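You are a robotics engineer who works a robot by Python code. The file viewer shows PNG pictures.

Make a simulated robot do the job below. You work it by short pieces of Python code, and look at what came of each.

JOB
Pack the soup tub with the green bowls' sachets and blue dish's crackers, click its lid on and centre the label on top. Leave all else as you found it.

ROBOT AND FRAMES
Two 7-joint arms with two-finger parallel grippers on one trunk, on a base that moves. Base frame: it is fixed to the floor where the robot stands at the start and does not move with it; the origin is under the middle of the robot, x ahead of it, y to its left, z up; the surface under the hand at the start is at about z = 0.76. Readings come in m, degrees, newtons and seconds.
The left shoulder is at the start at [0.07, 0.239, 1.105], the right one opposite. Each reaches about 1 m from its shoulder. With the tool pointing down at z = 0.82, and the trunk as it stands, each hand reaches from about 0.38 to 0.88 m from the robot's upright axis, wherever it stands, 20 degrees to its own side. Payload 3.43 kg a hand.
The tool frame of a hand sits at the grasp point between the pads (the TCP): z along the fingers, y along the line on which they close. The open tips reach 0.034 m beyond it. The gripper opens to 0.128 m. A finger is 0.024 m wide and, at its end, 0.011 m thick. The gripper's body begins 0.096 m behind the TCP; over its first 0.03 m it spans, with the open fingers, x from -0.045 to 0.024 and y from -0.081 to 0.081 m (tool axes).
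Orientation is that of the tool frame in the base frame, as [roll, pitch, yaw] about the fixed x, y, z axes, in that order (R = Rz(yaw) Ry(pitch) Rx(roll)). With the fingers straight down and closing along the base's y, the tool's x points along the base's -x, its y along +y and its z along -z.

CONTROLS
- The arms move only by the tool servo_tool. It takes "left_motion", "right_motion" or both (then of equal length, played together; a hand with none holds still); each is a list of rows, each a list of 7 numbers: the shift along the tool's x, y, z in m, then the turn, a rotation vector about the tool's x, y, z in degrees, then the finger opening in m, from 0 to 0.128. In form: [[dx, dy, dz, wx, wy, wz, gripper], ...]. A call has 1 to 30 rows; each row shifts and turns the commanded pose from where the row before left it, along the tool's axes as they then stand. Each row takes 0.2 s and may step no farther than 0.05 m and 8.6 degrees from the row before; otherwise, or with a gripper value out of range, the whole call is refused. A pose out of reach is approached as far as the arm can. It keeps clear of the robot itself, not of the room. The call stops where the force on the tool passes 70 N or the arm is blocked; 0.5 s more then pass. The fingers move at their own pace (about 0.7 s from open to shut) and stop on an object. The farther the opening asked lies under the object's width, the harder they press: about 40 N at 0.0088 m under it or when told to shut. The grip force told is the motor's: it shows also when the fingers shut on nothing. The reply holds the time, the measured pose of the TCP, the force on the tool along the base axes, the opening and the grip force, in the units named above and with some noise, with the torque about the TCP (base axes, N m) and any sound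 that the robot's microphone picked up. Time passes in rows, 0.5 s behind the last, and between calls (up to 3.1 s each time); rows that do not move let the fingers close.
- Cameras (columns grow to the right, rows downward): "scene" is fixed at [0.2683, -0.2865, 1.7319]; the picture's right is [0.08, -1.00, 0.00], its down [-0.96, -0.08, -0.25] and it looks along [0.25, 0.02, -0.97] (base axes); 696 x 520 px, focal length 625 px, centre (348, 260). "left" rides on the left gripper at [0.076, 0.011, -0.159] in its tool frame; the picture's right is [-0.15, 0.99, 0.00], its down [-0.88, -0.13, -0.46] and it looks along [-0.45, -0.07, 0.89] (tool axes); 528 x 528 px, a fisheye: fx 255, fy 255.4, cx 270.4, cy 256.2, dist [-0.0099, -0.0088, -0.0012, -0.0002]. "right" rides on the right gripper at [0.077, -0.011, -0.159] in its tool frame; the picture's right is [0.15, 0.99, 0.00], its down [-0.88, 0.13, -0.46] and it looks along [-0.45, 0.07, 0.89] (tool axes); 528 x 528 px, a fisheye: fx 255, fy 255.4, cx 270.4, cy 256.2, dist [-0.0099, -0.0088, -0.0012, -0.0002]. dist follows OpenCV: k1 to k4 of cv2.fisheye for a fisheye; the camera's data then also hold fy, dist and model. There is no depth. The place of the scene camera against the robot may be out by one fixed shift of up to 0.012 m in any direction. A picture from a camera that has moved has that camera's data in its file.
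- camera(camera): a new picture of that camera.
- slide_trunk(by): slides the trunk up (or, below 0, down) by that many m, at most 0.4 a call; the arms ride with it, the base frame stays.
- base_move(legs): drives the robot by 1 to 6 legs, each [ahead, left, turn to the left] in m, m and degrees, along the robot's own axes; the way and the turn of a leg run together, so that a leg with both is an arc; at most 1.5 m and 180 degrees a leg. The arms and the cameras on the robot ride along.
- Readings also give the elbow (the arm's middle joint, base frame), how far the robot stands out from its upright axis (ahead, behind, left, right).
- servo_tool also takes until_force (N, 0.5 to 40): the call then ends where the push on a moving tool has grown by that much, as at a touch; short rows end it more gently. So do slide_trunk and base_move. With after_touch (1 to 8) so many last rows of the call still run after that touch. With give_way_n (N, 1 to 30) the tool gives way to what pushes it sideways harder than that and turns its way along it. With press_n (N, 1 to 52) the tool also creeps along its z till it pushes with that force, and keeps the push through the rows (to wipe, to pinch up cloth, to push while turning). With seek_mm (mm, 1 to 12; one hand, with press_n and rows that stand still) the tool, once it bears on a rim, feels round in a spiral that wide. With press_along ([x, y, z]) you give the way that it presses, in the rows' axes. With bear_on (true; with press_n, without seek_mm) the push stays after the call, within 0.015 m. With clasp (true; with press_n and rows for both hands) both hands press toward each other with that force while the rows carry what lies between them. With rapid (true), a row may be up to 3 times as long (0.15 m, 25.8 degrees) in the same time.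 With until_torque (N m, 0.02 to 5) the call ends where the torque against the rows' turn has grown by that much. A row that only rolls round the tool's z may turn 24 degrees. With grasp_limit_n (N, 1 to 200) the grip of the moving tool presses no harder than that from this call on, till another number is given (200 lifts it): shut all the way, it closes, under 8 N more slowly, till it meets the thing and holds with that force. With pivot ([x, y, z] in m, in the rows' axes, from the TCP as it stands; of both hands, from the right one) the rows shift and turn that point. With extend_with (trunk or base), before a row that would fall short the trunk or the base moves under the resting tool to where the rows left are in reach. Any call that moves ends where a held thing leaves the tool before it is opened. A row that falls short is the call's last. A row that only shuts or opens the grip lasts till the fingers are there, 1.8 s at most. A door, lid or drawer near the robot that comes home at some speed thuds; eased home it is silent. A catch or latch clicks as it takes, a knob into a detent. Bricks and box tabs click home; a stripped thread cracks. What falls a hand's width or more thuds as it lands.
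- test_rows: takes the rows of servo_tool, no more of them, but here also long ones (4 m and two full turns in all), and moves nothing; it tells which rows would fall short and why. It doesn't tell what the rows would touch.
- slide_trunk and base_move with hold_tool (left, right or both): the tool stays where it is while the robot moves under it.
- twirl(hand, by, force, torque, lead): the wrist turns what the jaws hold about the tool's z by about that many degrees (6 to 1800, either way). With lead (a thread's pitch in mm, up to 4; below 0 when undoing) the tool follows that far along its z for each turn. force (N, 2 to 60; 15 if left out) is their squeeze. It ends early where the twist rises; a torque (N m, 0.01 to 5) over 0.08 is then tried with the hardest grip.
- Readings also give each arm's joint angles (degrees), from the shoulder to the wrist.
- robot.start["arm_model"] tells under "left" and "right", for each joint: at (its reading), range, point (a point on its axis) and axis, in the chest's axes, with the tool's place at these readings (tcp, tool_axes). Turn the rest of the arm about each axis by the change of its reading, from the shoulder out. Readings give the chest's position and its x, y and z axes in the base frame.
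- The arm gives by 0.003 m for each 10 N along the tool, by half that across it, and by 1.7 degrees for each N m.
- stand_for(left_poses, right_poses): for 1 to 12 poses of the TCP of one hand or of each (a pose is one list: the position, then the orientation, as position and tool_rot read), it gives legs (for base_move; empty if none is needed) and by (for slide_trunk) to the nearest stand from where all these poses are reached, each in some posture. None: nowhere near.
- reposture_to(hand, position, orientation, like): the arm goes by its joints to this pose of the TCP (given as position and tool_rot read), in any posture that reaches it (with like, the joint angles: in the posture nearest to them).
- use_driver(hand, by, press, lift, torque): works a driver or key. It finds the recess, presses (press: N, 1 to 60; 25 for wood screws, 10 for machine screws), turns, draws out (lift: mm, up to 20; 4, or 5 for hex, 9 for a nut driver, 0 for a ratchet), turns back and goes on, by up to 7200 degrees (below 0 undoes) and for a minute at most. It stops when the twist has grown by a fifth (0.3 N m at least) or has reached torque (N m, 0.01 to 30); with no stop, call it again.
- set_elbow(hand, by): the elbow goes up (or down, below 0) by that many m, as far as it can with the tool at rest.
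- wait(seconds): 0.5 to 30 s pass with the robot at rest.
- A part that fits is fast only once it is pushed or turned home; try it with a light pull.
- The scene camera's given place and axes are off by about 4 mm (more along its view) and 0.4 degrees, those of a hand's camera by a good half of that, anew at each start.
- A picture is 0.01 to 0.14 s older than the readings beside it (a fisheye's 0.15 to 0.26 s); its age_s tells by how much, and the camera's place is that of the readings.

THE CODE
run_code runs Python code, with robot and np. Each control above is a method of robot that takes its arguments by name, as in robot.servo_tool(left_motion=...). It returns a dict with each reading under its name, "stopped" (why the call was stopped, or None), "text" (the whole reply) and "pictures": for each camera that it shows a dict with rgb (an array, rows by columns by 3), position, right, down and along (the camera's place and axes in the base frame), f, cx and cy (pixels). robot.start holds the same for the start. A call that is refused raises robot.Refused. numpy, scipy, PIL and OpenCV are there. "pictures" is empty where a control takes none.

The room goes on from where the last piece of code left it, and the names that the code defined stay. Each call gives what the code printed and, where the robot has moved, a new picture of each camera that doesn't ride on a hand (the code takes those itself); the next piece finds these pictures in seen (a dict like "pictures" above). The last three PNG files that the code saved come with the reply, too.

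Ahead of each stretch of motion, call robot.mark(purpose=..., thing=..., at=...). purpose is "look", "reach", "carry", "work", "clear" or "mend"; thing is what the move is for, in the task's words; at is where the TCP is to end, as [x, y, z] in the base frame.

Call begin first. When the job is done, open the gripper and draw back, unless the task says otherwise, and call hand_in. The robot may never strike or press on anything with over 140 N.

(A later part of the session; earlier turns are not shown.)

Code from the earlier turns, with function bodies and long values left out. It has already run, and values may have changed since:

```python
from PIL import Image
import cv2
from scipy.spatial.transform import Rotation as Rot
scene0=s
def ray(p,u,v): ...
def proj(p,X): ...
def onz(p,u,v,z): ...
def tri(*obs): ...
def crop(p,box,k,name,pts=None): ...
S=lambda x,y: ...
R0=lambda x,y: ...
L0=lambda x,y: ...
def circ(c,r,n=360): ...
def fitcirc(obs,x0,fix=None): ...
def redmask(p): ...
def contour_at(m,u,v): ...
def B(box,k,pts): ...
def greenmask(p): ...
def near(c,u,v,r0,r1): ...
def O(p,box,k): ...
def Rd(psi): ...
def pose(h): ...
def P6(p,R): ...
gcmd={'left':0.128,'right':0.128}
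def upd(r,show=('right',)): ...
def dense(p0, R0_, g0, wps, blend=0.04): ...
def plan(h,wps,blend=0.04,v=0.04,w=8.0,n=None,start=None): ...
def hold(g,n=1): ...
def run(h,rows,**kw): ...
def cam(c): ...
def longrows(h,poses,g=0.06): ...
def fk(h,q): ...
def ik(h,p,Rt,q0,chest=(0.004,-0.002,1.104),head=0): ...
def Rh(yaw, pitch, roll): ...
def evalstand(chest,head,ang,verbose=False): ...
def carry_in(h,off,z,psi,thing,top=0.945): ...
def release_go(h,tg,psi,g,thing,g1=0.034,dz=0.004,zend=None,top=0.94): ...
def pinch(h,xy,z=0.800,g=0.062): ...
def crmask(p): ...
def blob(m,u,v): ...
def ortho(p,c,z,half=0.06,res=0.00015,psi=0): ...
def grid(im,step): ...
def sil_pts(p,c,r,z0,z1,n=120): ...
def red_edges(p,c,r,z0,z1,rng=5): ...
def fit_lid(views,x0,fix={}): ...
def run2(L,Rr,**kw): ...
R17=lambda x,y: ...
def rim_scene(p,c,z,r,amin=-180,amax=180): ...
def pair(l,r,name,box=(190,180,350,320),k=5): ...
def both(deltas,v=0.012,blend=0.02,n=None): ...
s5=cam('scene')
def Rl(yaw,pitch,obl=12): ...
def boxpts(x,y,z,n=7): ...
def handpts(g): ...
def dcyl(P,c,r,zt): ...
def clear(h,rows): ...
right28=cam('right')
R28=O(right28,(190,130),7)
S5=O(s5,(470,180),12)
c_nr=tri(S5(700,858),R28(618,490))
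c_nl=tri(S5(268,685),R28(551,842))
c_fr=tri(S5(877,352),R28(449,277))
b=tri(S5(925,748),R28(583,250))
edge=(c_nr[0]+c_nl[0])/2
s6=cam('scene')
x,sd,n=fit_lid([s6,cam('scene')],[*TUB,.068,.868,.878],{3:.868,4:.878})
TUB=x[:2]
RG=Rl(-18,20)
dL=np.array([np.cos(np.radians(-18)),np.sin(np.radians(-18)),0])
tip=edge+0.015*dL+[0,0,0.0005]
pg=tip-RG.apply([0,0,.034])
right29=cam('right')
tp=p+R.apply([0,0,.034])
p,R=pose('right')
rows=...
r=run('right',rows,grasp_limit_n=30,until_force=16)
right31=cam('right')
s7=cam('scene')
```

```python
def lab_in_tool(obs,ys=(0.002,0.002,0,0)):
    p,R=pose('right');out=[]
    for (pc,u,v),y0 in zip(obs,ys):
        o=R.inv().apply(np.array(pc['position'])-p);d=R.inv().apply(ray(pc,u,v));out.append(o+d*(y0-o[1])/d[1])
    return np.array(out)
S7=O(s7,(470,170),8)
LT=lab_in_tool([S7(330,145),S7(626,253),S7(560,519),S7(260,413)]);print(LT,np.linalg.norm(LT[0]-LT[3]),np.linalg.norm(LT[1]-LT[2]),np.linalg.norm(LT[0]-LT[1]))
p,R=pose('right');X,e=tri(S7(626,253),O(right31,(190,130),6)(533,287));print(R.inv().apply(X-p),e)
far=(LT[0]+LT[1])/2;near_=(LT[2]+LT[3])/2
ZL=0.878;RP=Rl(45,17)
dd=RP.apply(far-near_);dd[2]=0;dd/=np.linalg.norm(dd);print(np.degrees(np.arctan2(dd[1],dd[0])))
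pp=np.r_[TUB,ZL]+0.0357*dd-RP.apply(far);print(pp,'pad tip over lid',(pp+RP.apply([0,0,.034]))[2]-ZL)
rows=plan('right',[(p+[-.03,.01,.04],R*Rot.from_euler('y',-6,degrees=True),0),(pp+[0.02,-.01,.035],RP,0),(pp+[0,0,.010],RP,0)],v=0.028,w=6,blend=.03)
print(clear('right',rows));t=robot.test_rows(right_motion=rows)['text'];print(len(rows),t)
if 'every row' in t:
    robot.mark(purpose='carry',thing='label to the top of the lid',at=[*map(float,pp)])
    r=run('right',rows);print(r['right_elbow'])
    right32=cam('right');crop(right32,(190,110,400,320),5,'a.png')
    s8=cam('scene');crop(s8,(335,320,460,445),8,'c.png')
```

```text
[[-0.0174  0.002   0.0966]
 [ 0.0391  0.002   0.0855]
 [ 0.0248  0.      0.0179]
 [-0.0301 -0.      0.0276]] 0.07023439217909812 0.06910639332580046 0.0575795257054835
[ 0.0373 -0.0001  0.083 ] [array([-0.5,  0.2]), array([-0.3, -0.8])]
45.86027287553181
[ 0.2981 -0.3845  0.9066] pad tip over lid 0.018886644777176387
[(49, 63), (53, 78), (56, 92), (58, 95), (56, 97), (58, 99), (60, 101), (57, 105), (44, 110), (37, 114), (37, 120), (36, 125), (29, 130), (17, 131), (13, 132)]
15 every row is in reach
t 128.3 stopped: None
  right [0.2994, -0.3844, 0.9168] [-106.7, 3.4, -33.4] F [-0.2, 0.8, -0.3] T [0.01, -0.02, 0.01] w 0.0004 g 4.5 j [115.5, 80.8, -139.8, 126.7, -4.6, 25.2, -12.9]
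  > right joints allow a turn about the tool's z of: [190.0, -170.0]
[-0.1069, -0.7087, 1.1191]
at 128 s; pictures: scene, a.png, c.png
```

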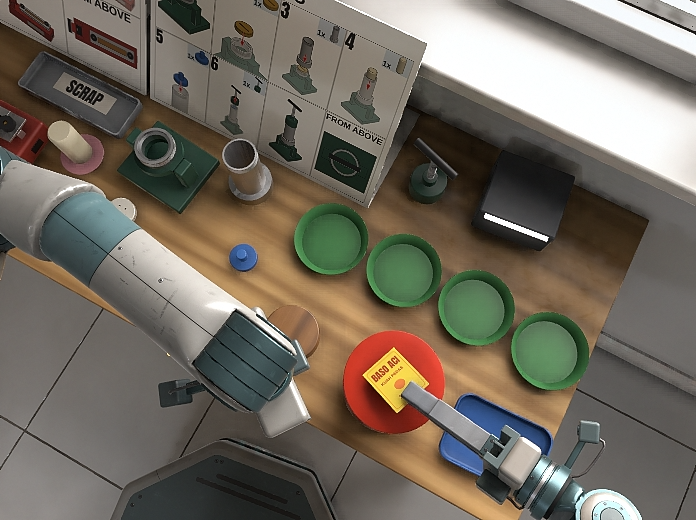

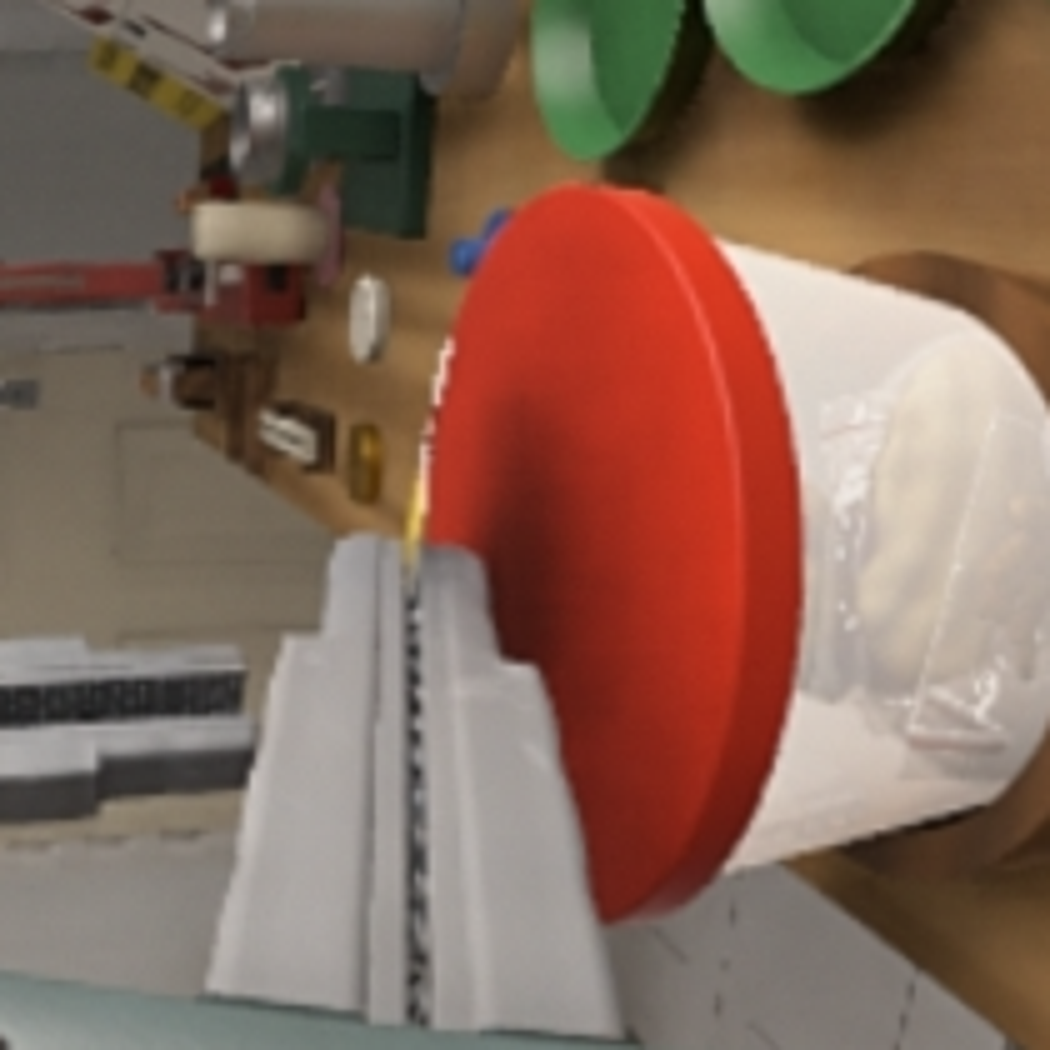

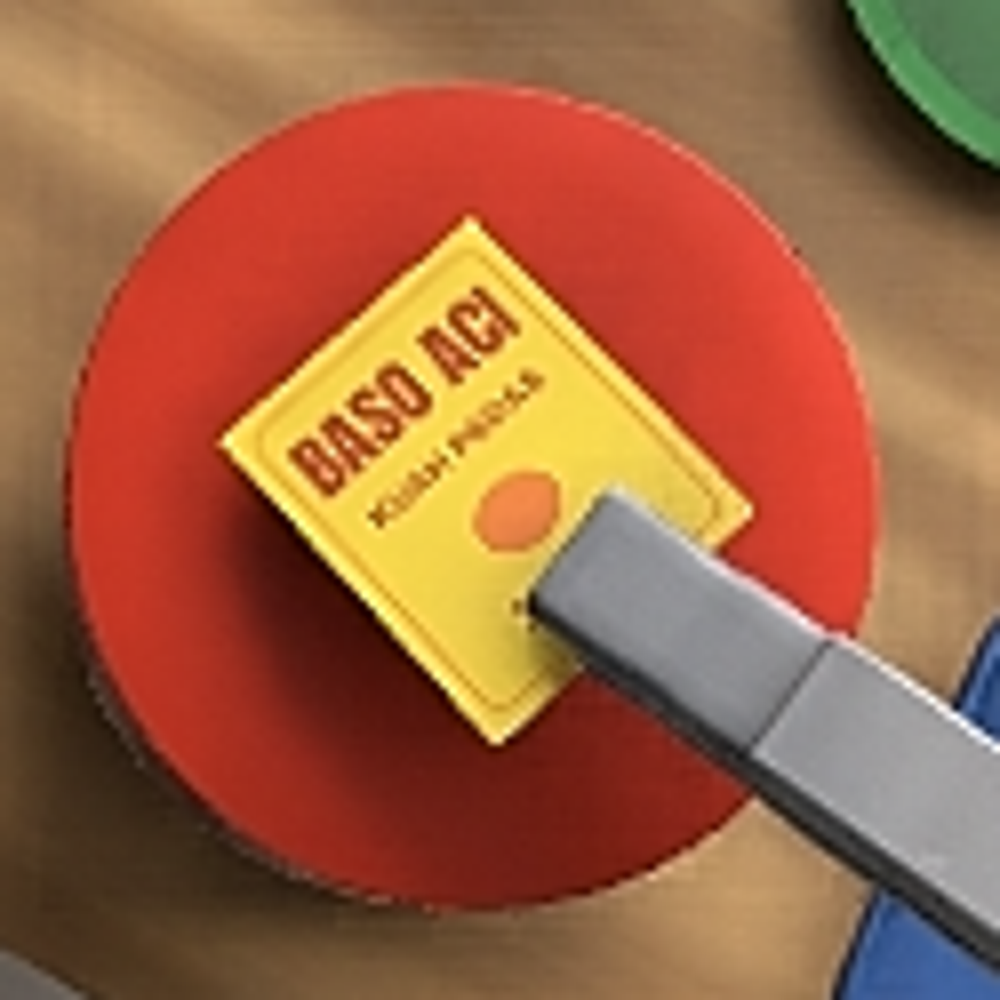

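```python
S8=O(s8,(335,320),8)
top=B((190,110),5,[(580,184),(640,222),(700,315),(735,420),(746,540),(738,660),(700,790),(650,880),(520,212),(478,268)])
bot=B((190,110),5,[(720,242),(770,335),(798,460),(803,560),(795,680),(765,795),(725,868)])
print(fitcirc([(right32,top)],[*TUB,.878,.068],{3:.0677}),fitcirc([(right32,top)],[*TUB,.878,.068],{0:TUB[0],1:TUB[1],3:.0677}),fitcirc([(right32,bot)],[*TUB,.868,.068],{0:TUB[0],1:TUB[1],3:.068}))
LT=lab_in_tool([S8(217,442),S8(471,214),S8(756,510),S8(496,747)],ys=(.001,.001,0,0));print(LT)
p,R=pose('right');LW=p+R.apply(LT);print(LW)
fw=LW[:2].mean(0);nw=LW[2:].mean(0);Ln=np.linalg.norm(fw-nw);dd=fw-nw;dd[2]=0;dd/=np.linalg.norm(dd)
cen=fw-dd*Ln/2;print('len',Ln,'centre offset',cen[:2]-TUB,'pad tip',p+R.apply([0,0,.034]))
print('low pts',[ (p+R.apply(q))[2].round(4) for q in ([.012,.011,.034],[.012,.019,.009],[.012,.022,-.02])])
```

```text
(array([ 0.3328, -0.3403,  0.8742,  0.0677]), np.float64(0.784663557921179)) (array([ 0.3287, -0.3429,  0.8765,  0.0677]), np.float64(1.645555204940715)) (array([ 0.3287, -0.3429,  0.8662,  0.068 ]), np.float64(1.034085535942081))
[[-0.0176  0.001   0.0931]
 [ 0.0385  0.001   0.082 ]
 [ 0.0244  0.      0.0136]
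 [-0.0311  0.      0.0249]]
[[ 0.3322 -0.2996  0.8902]
 [ 0.3733 -0.3394  0.89  ]
 [ 0.3267 -0.3868  0.9115]
 [ 0.2863 -0.3472  0.9115]]
len 0.06962850056589455 centre offset [-0.0002 -0.0015] pad tip [ 0.3168 -0.3569  0.907 ]
low pts [np.float64(0.8958), np.float64(0.8953), np.float64(0.9008)]
at 128 s; pictures: none, as the robot has not moved
```

```python
ZL=0.877;C3=np.r_[TUB,ZL]
p,R=pose('right');sh=np.r_[TUB-cen[:2],0]+0.001*dd
pin=C3+0.026*dd
Ll=plan('left',[(pin+[-.004,.025,.056],None,0.0),(pin+[0,0,.046],Rd(-45),0.0)],v=0.028,blend=.012)
Rr=plan('right',[(p+sh+[0,0,-.004],None,0),(p+sh+[0,0,-.013],None,0)],n=len(Ll),blend=.002)
t=robot.test_rows(left_motion=Ll,right_motion=Rr)['text'];print(len(Rr),t);assert 'every row' in t
robot.mark(purpose='carry',thing='label: lay its far end on the lid',at=[*map(float,p+sh+[0,0,-.013])])
run2(Ll,Rr)
right33=cam('right');crop(right33,(190,110,400,320),5,'b.png')
robot.mark(purpose='work',thing='label: pin its far end on the lid',at=[*map(float,pin+[0,0,.034])])
r=run('left',plan('left',[(pin+[0,0,.040],None,0),(pin+[0,0,.029],None,0)],v=0.002,blend=.001),until_force=4)
right34=cam('right');crop(right34,(190,110,400,320),5,'a.png')
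left19=cam('left');crop(left19,(140,120,360,330),5,'c.png');print(r['right_contact_force'])
```

```text
7 every row is in reach
t 130.2 stopped: None
  left [0.3481, -0.3219, 0.9231] [-179.8, 0.0, 134.8] F [0.5, 0.6, 0.4] T [0.02, -0.01, -0.03] w 0.0 g 28.4 j [92.6, -5.0, -83.6, 90.0, -87.5, 95.8, -114.7]
  right [0.3006, -0.3812, 0.9048] [-106.7, 3.4, -33.4] F [0.1, 0.6, 0.6] T [-0.01, 0.0, -0.03] w 0.0004 g 4.0 j [103.2, 81.3, -128.0, 126.5, -8.0, 24.5, -10.9]
  > left joints allow a turn about the tool's z of: [50.0, -290.0]
  > right joints allow a turn about the tool's z of: [190.0, -170.0]
t 133.0 stopped: stopped in row 11 (left hand): the force on the tool changed by as much as was asked; the commanded pose now lies on the row's line, as far along as the tool got
  left [0.3458, -0.3259, 0.9102] [-179.6, 0.0, 134.8] F [0.1, 0.0, 0.6] T [-0.03, 0.02, -0.01] w 0.0 g 28.2 j [91.5, -5.3, -84.5, 90.1, -88.5, 94.9, -114.5]
  > left joints allow a turn about the tool's z of: [50.0, -290.0]
  > stopped in row 11 (left hand): the force on the tool changed by as much as was asked; the commanded pose now lies on the row's line, as far along as the tool got
[-0.3, 0.9, 0.4]
at 133 s; pictures: scene, b.png, a.png, c.png
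```

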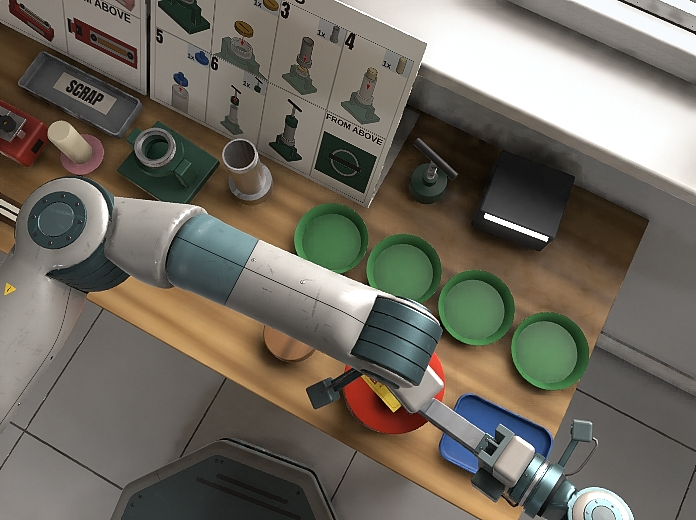

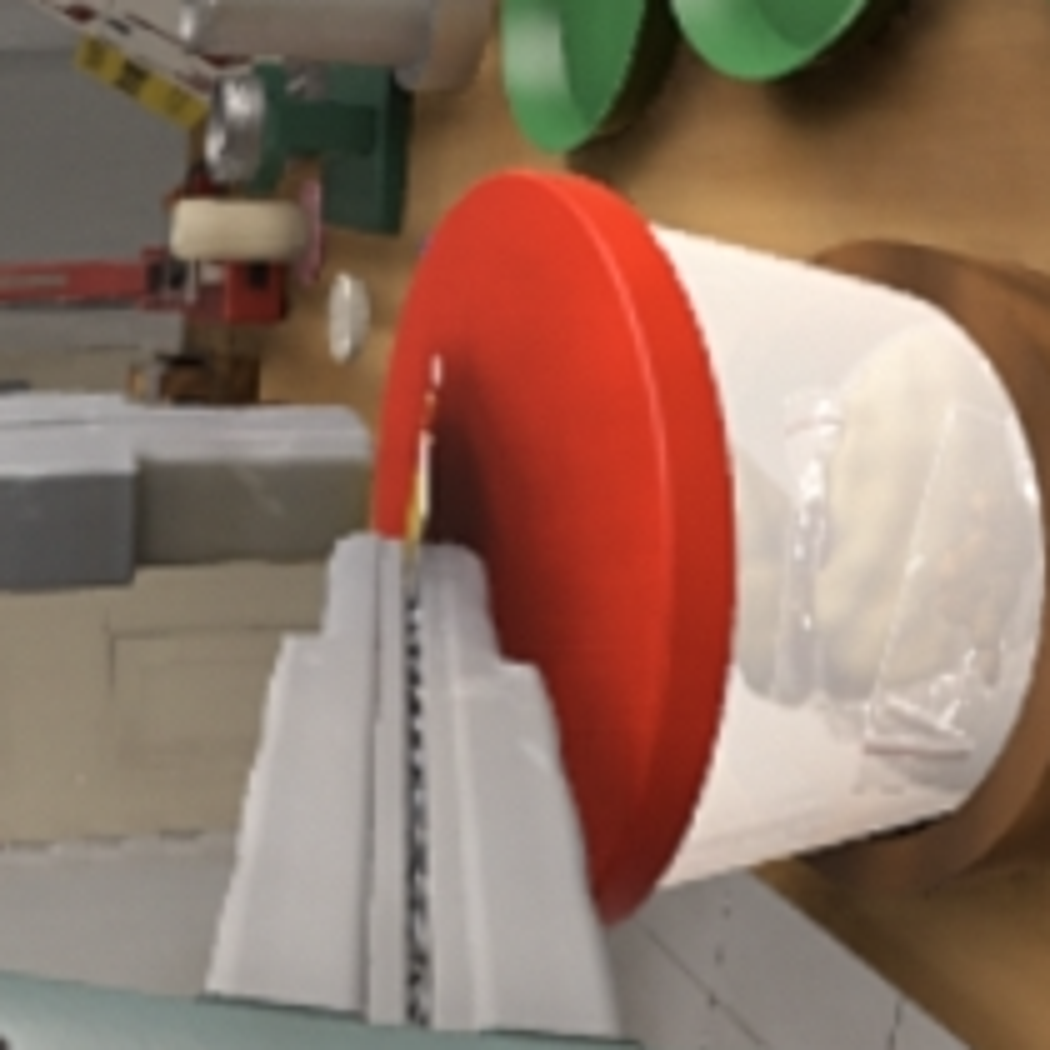

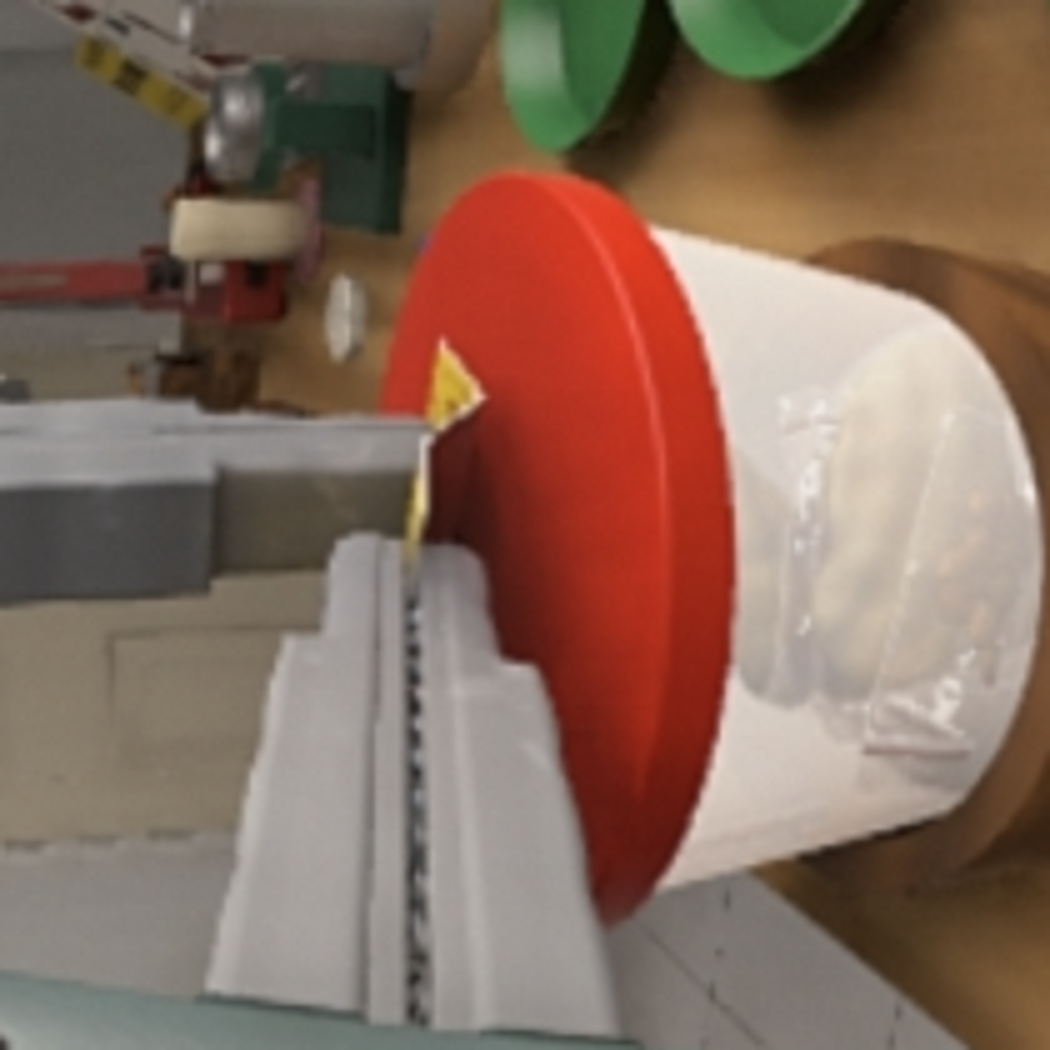

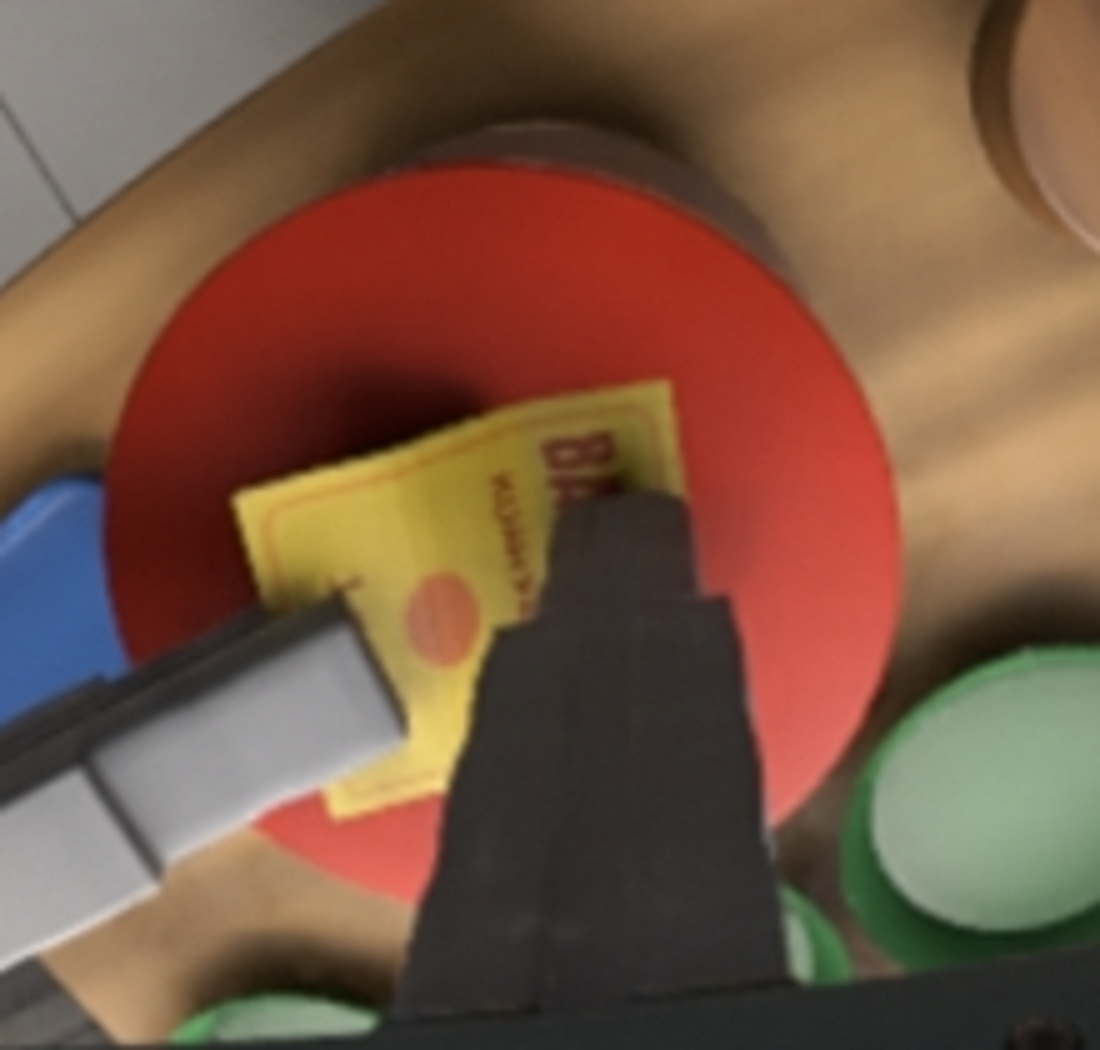

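```python
L19=O(left19,(140,120),5)
rim=B((140,120),5,[(480,163),(600,178),(720,235),(830,340),(890,470),(901,570),(880,700),(820,795),(360,185),(240,250),(145,365),(105,500),(115,630),(300,860),(400,900)])
x,sd=fitcirc([(left19,rim)],[*TUB,.8765,.068],{2:.8765});print(x,sd)
ww=np.array([-dd[1],dd[0],0]);c=np.r_[x[:2],.8765]
for q,z in ((L19(670,378),.877),(L19(505,407),.877),(L19(231,496),.899),(L19(337,822),.899)):
    X=onz(*q,z)-c;print(round(X@dd*1000,1),round(X@ww*1000,1))
```

```text
[ 0.3251 -0.3439  0.8765  0.068 ] 0.47639576337726974
34.7 29.7
8.9 29.4
-29.7 29.4
-29.0 -27.1
at 133 s; pictures: none, as the robot has not moved
```

```python
robot.mark(purpose='work',thing='label: press its far end',at=[*map(float,pose('left')[0])])
run('left',hold(0.0,5),press_n=10,bear_on=True)
p,R=pose('right');bk=-R.apply([0,0,1]);bk[2]=0;bk/=np.linalg.norm(bk)
gcmd['right']=0.005
end=p+0.11*bk+[0.03,-.02,.05]
rows=hold(0.005)+[[*map(float,R.inv().apply(bk*s_)),0,0,0,0.005] for s_ in (.004,.008,.012)]+plan('right',[(p+0.045*bk+[0,0,.006],None,0.005),(end,None,0.06)],start=(p+.024*bk,R),v=0.03,blend=.01)
t=robot.test_rows(right_motion=rows)['text'];print(len(rows),t,clear('right',rows));assert 'every row' in t
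robot.mark(purpose='clear',thing='label',at=[*map(float,end)])
r=run('right',rows);print(r['left_contact_force'],r['left_position'])
right35=cam('right');crop(right35,(190,110,400,320),5,'a.png')
left20=cam('left');crop(left20,(140,120,360,330),5,'c.png')
```

```text
t 134.4 stopped: None
  left [0.346, -0.3263, 0.9099] [-179.5, 0.1, 134.8] F [-1.3, -2.1, 10.9] T [0.0, 0.02, -0.09] w 0.0 g 28.4 j [91.4, -5.3, -84.5, 90.0, -88.6, 94.8, -114.7]
  > left_mean force: [-0.77, -1.41, 8.28]
  > left_still pressing with: 10
  > right_mean force: [1.96, 0.44, -1.25]
  > left joints allow a turn about the tool's z of: [50.0, -290.0]
10 every row is in reach [(-5, 124), (-5, 124), (-5, 124), (-2, 125), (1, 128), (7, 133), (28, 138), (52, 144), (67, 142), (73, 141)]
t 137.2 stopped: None
  right [0.2719, -0.494, 0.9545] [-106.7, 3.5, -33.6] F [-0.2, 0.3, -0.6] T [0.01, 0.06, -0.02] w 0.0601 g 0.1 j [104.5, 92.6, -116.4, 115.2, -18.9, 48.2, 4.2]
  > left_still pressing with: 10
  > right joints allow a turn about the tool's z of: [170.0, -170.0]
[-1.2, 0.7, 8.4] [0.346, -0.3263, 0.9099]
at 137 s; pictures: scene, a.png, c.png
```

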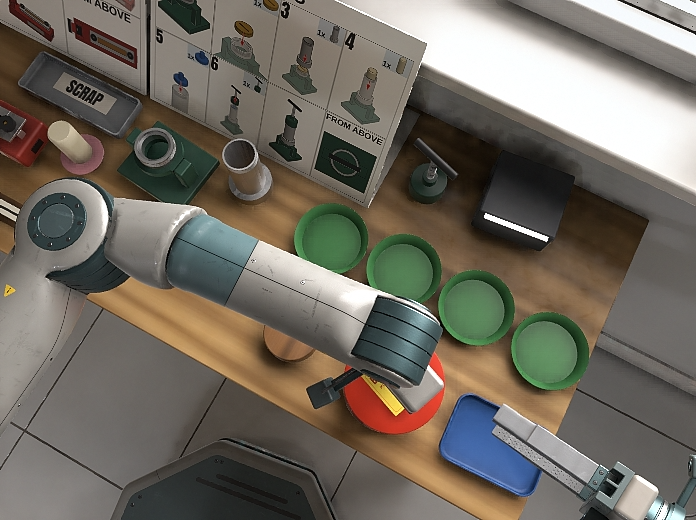

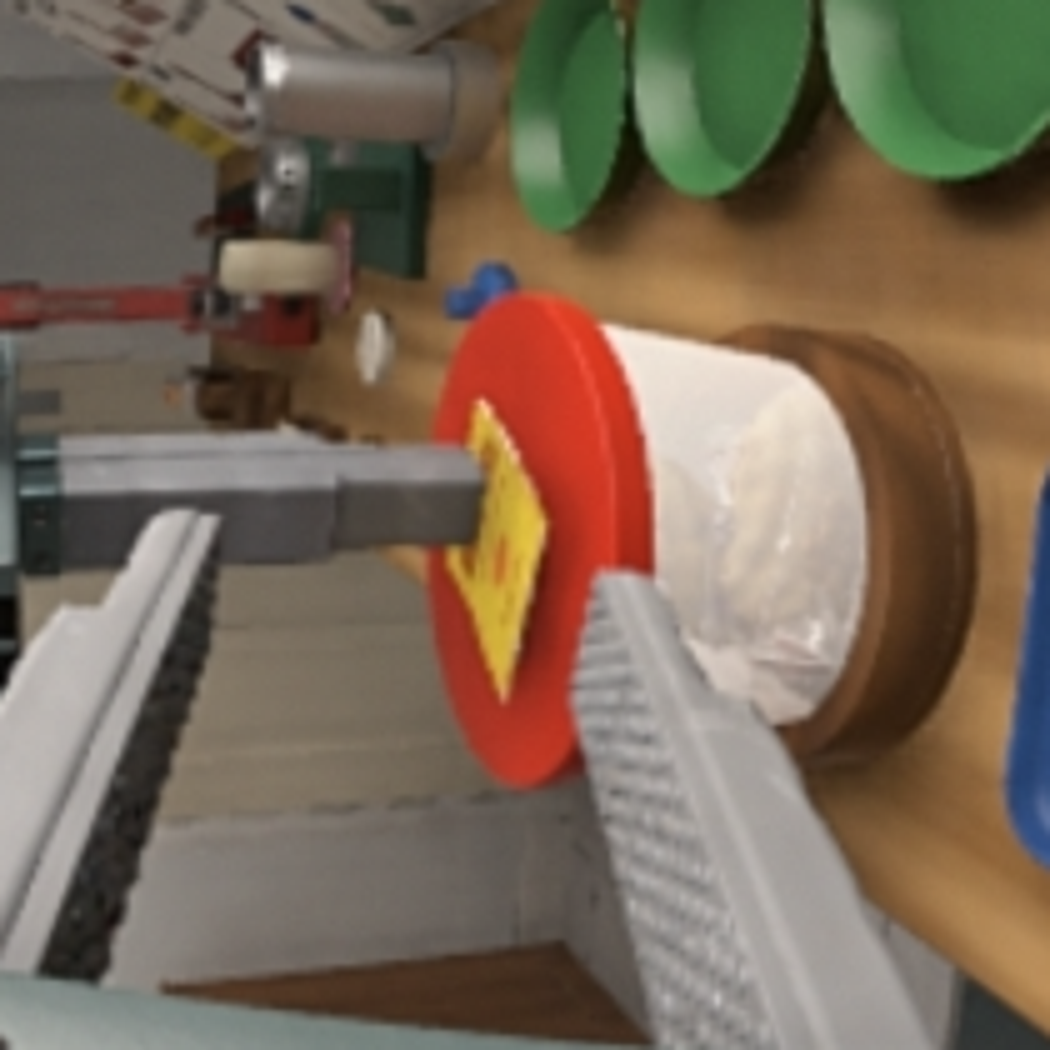

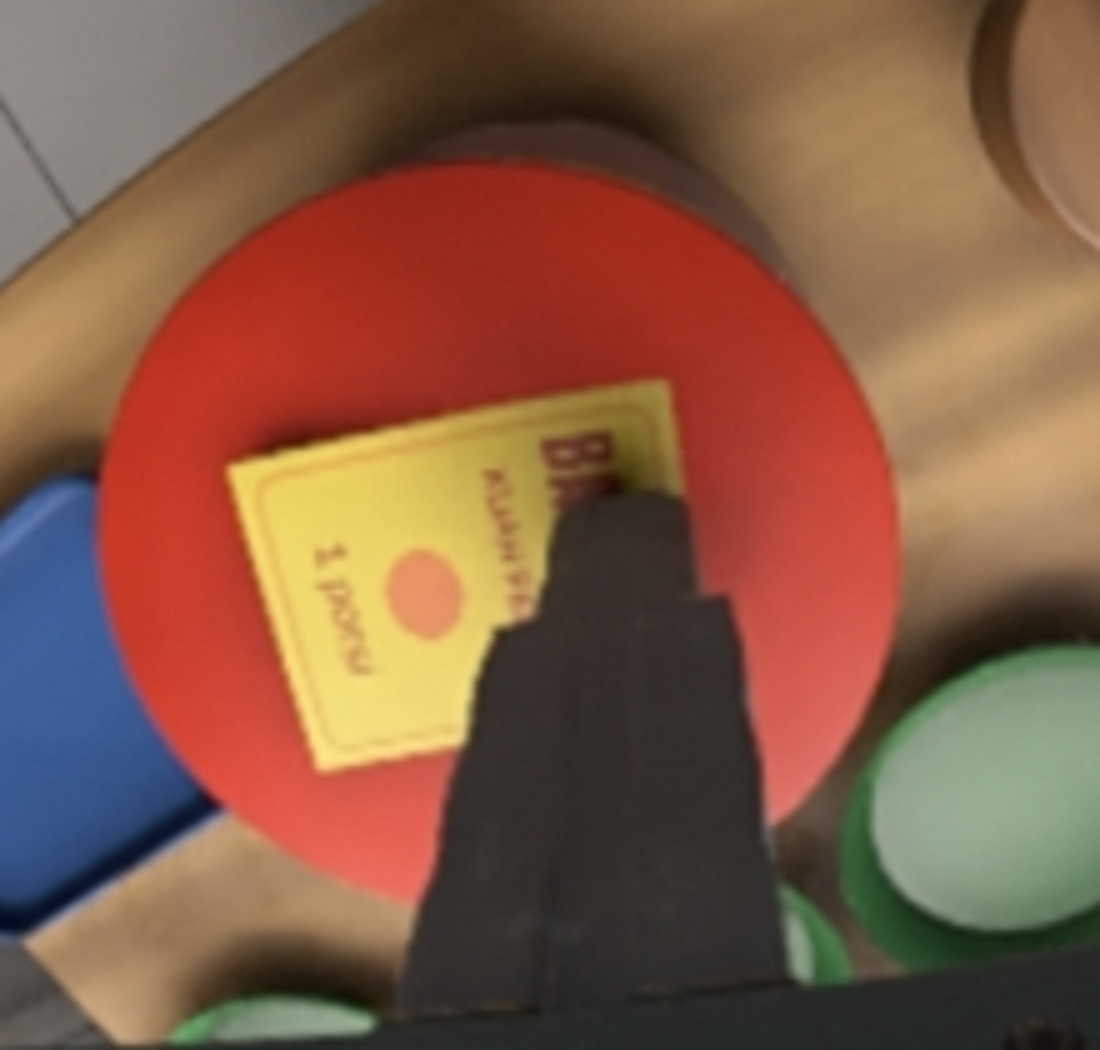

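```python
p,R=pose('left');tg=np.r_[TUB,0]-0.012*dd+[0,0,p[2]]
robot.mark(purpose='work',thing='label: press the rest of it down',at=[*map(float,tg)])
run('left',plan('left',[(p+[0,0,.012],None,0.004),(tg+[0,0,.013],None,0.013),(tg+[0,0,.006],None,0.013)],v=0.012,blend=.005))
right36=cam('right');crop(right36,(230,150,350,280),7,'b.png')
r=run('left',hold(0.013,10),press_n=16)
right37=cam('right');crop(right37,(230,150,350,280),7,'a.png')
left21=cam('left');crop(left21,(160,120,380,330),5,'c.png')
```

```text
t 139.0 stopped: None
  left [0.3214, -0.3506, 0.9114] [-179.7, -0.3, 135.1] F [-0.8, -0.7, 0.0] T [0.03, -0.03, 0.03] w 0.0127 g 0.1 j [92.0, -9.6, -84.6, 87.4, -88.1, 94.9, -112.4]
  > left joints allow a turn about the tool's z of: [50.0, -280.0]
t 141.1 stopped: None
  left [0.3197, -0.3515, 0.9094] [-180.0, -0.1, 135.1] F [-1.7, 2.0, 16.9] T [0.09, -0.07, 0.01] w 0.0127 g 0.6 j [91.9, -9.8, -84.9, 87.3, -88.4, 94.7, -112.5]
  > left_mean force: [-0.89, 1.35, 14.93]
  > right_mean force: [0.06, -0.08, -0.01]
  > left joints allow a turn about the tool's z of: [60.0, -280.0]
at 141 s; pictures: scene, b.png, a.png, c.png
```

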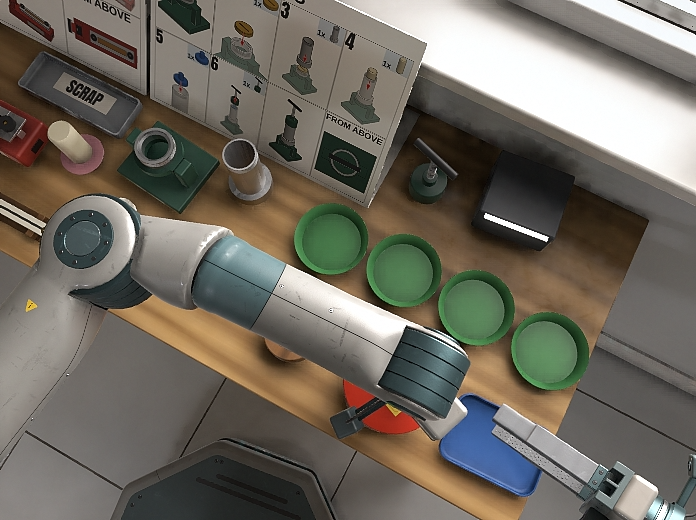

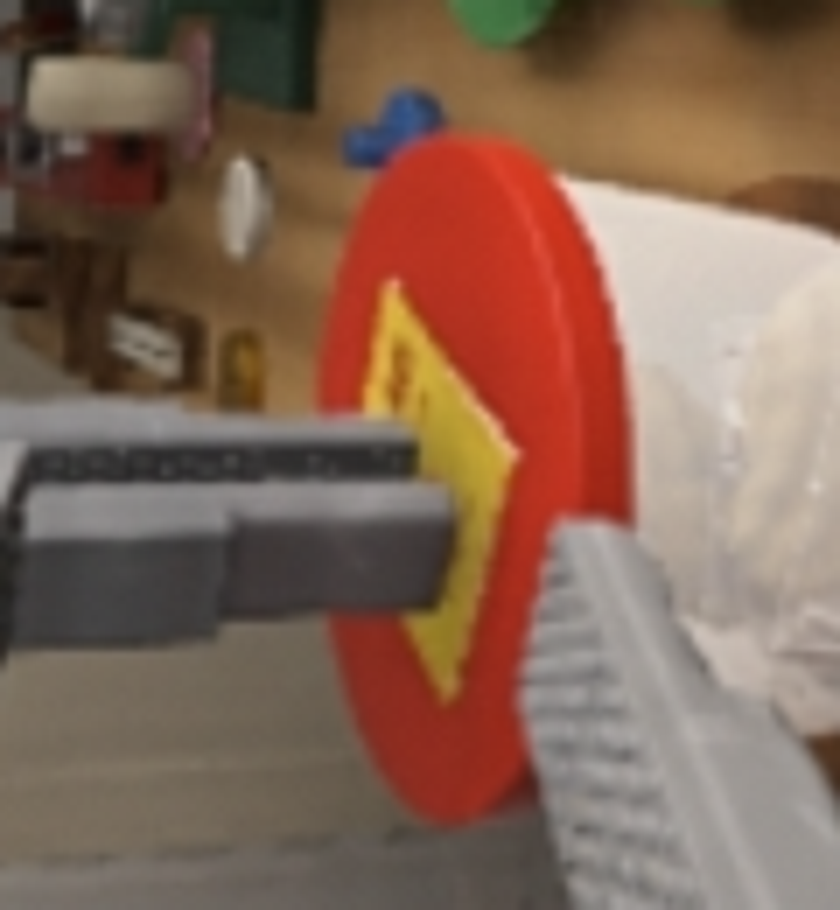

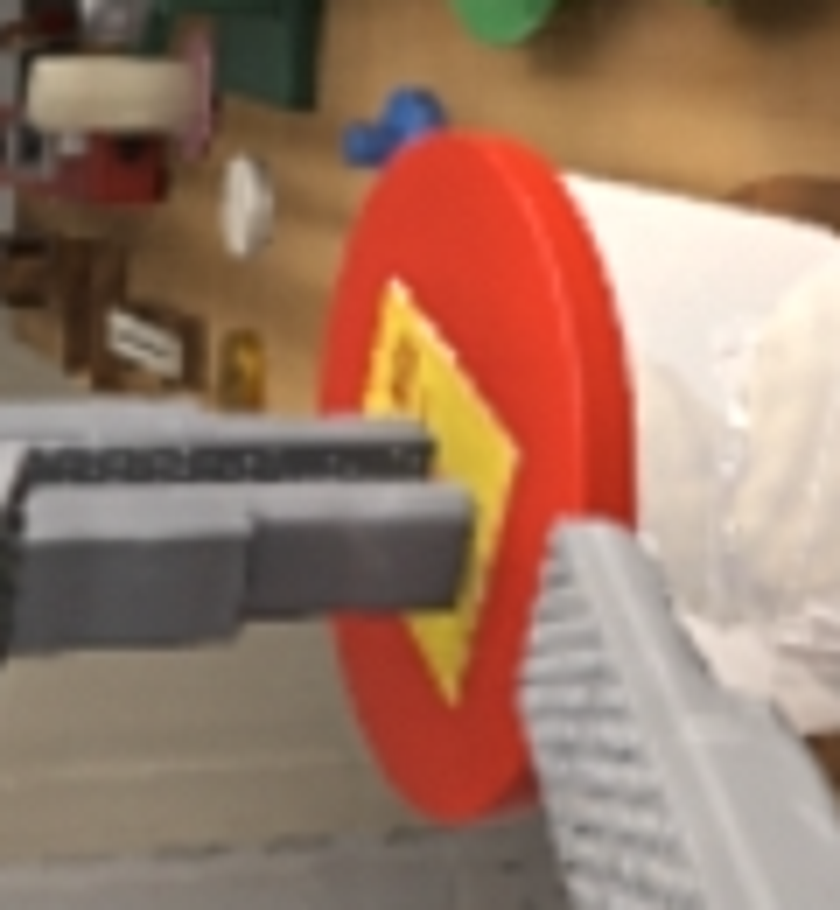

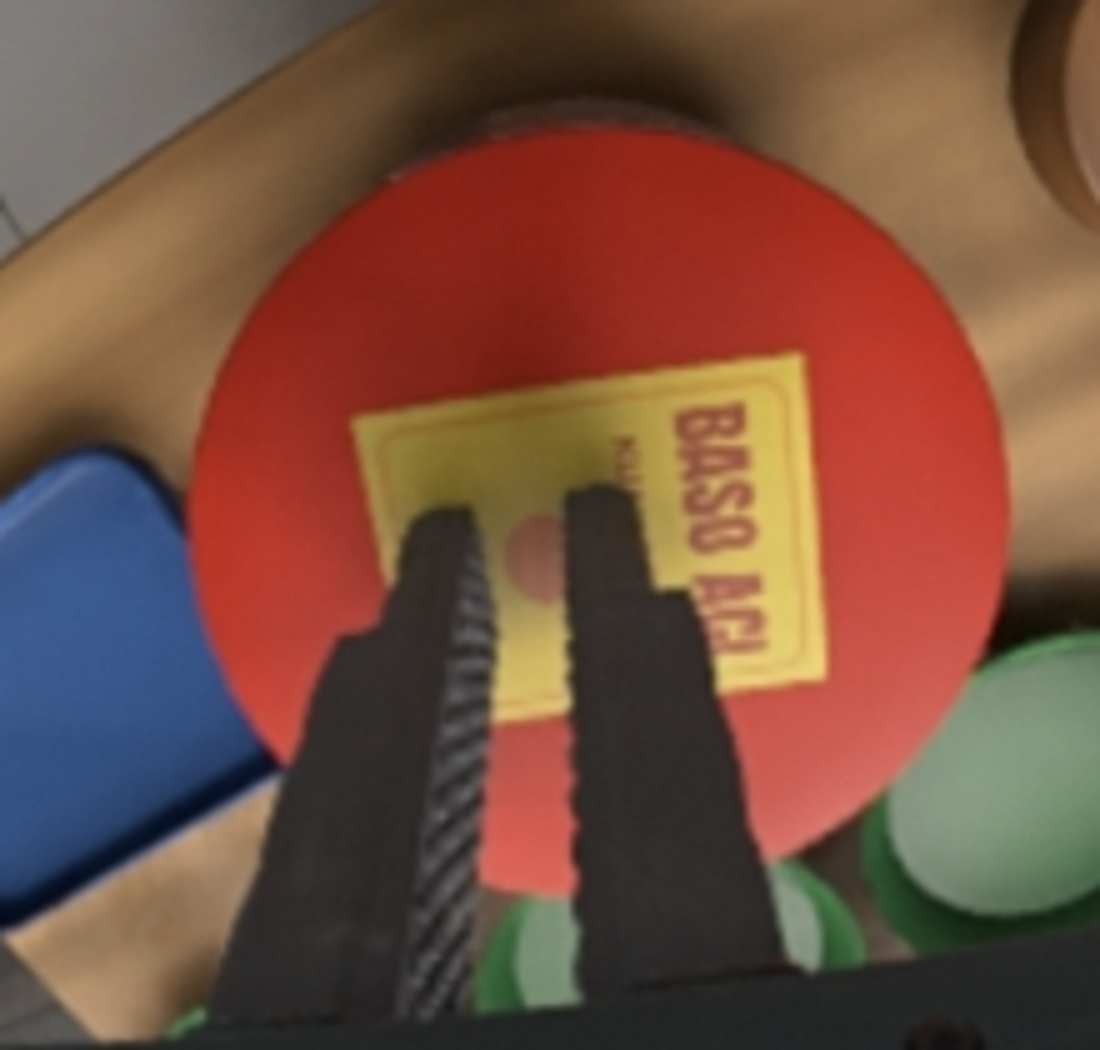

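```python
p,R=pose('left');pr,_=pose('right')
endl=[0.33,-0.15,1.01]
Ll=plan('left',[(p+[0,0,.05],None,0.013),(endl,None,0.128)],v=0.035,blend=.025)
Rr=plan('right',[(pr+[0.0,-.03,.02],None,0.128)],n=len(Ll))
t=robot.test_rows(left_motion=Ll,right_motion=Rr)['text'];print(len(Ll),t);assert 'every row' in t
robot.mark(purpose='clear',thing='labelled soup tub',at=endl)
run2(Ll,Rr)
s9=cam('scene');crop(s9,(335,320,460,445),8,'c.png')
right38=cam('right');crop(right38,(220,140,400,290),7,'a.png')
x,sd,n=fit_lid([s9],[*TUB,.068,.866,.876],{3:.866,4:.876})
a=s9['rgb'].astype(float);m=((a[...,1]>0.7*a[...,0])&(a[...,2]<0.6*a[...,1])&(a[...,1]>140)).astype(np.uint8)
c=contour_at(m,394,381);P=np.array([onz(s9,u,v,.8765)[:2] for u,v in c]);rc=cv2.minAreaRect((P*1000).astype(np.float32));print(x*1000,rc,'offset mm',np.array(rc[0])-x[:2]*1000)
Image.fromarray(np.hstack([scene0['rgb'],s9['rgb']])).save('b.png')
```

```text
10 every row is in reach
t 143.6 stopped: None
  left [0.3293, -0.1502, 1.0029] [-179.9, -0.2, 135.1] F [-0.1, -0.2, -0.6] T [0.02, 0.01, 0.01] w 0.128 g 0.1 j [100.3, 15.5, -77.9, 117.5, -74.2, 98.2, -105.4]
  right [0.2717, -0.5247, 0.9748] [-106.7, 3.6, -33.7] F [-0.8, -0.3, 0.3] T [-0.04, -0.02, 0.0] w 0.1261 g 0.0 j [105.5, 93.2, -113.4, 110.6, -19.2, 54.3, 6.9]
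  > left joints allow a turn about the tool's z of: [70.0, -340.0]
  > right joints allow a turn about the tool's z of: [160.0, -180.0]
[ 328.4639 -343.2934   68.3154  866.      876.    ] ((327.58740234375, -343.00848388671875), (70.10502624511719, 56.14744567871094), 45.179588317871094) offset mm [-0.8765  0.2849]
at 144 s; pictures: scene, c.png, a.png, b.png
```

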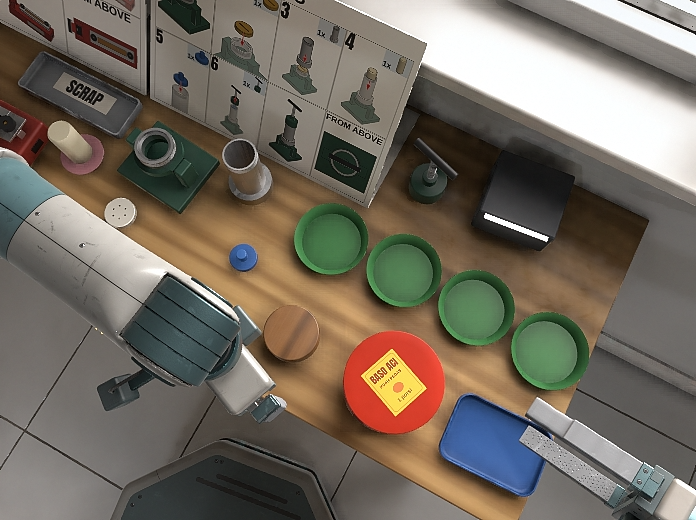

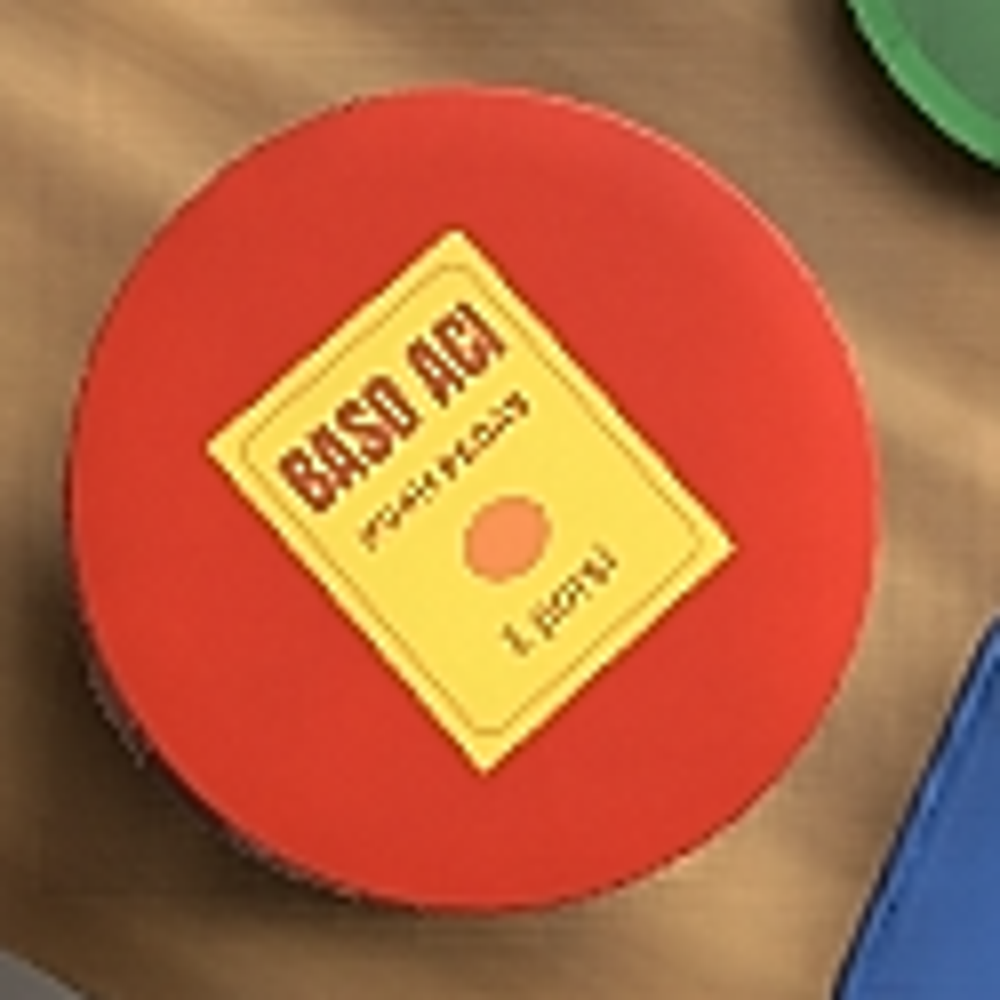

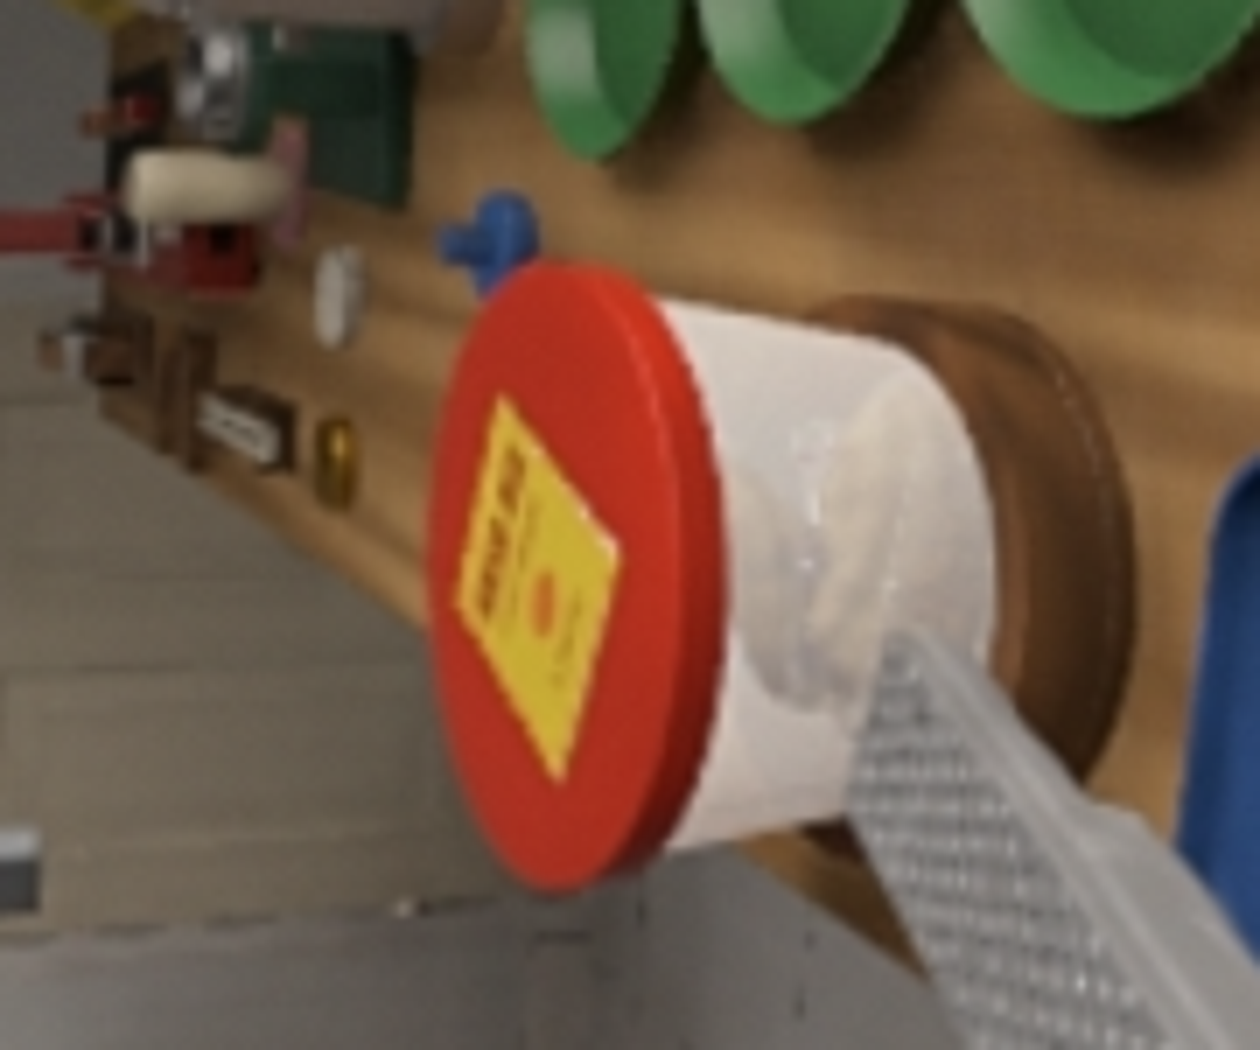

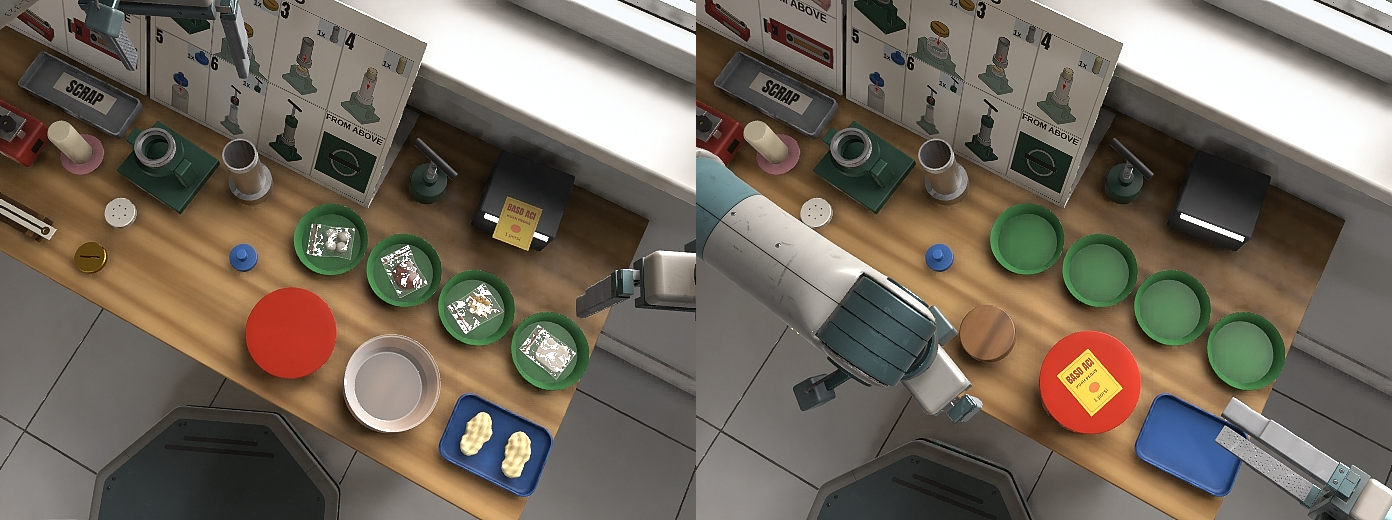

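Request:
hand_in()

```text
Handed in.
```

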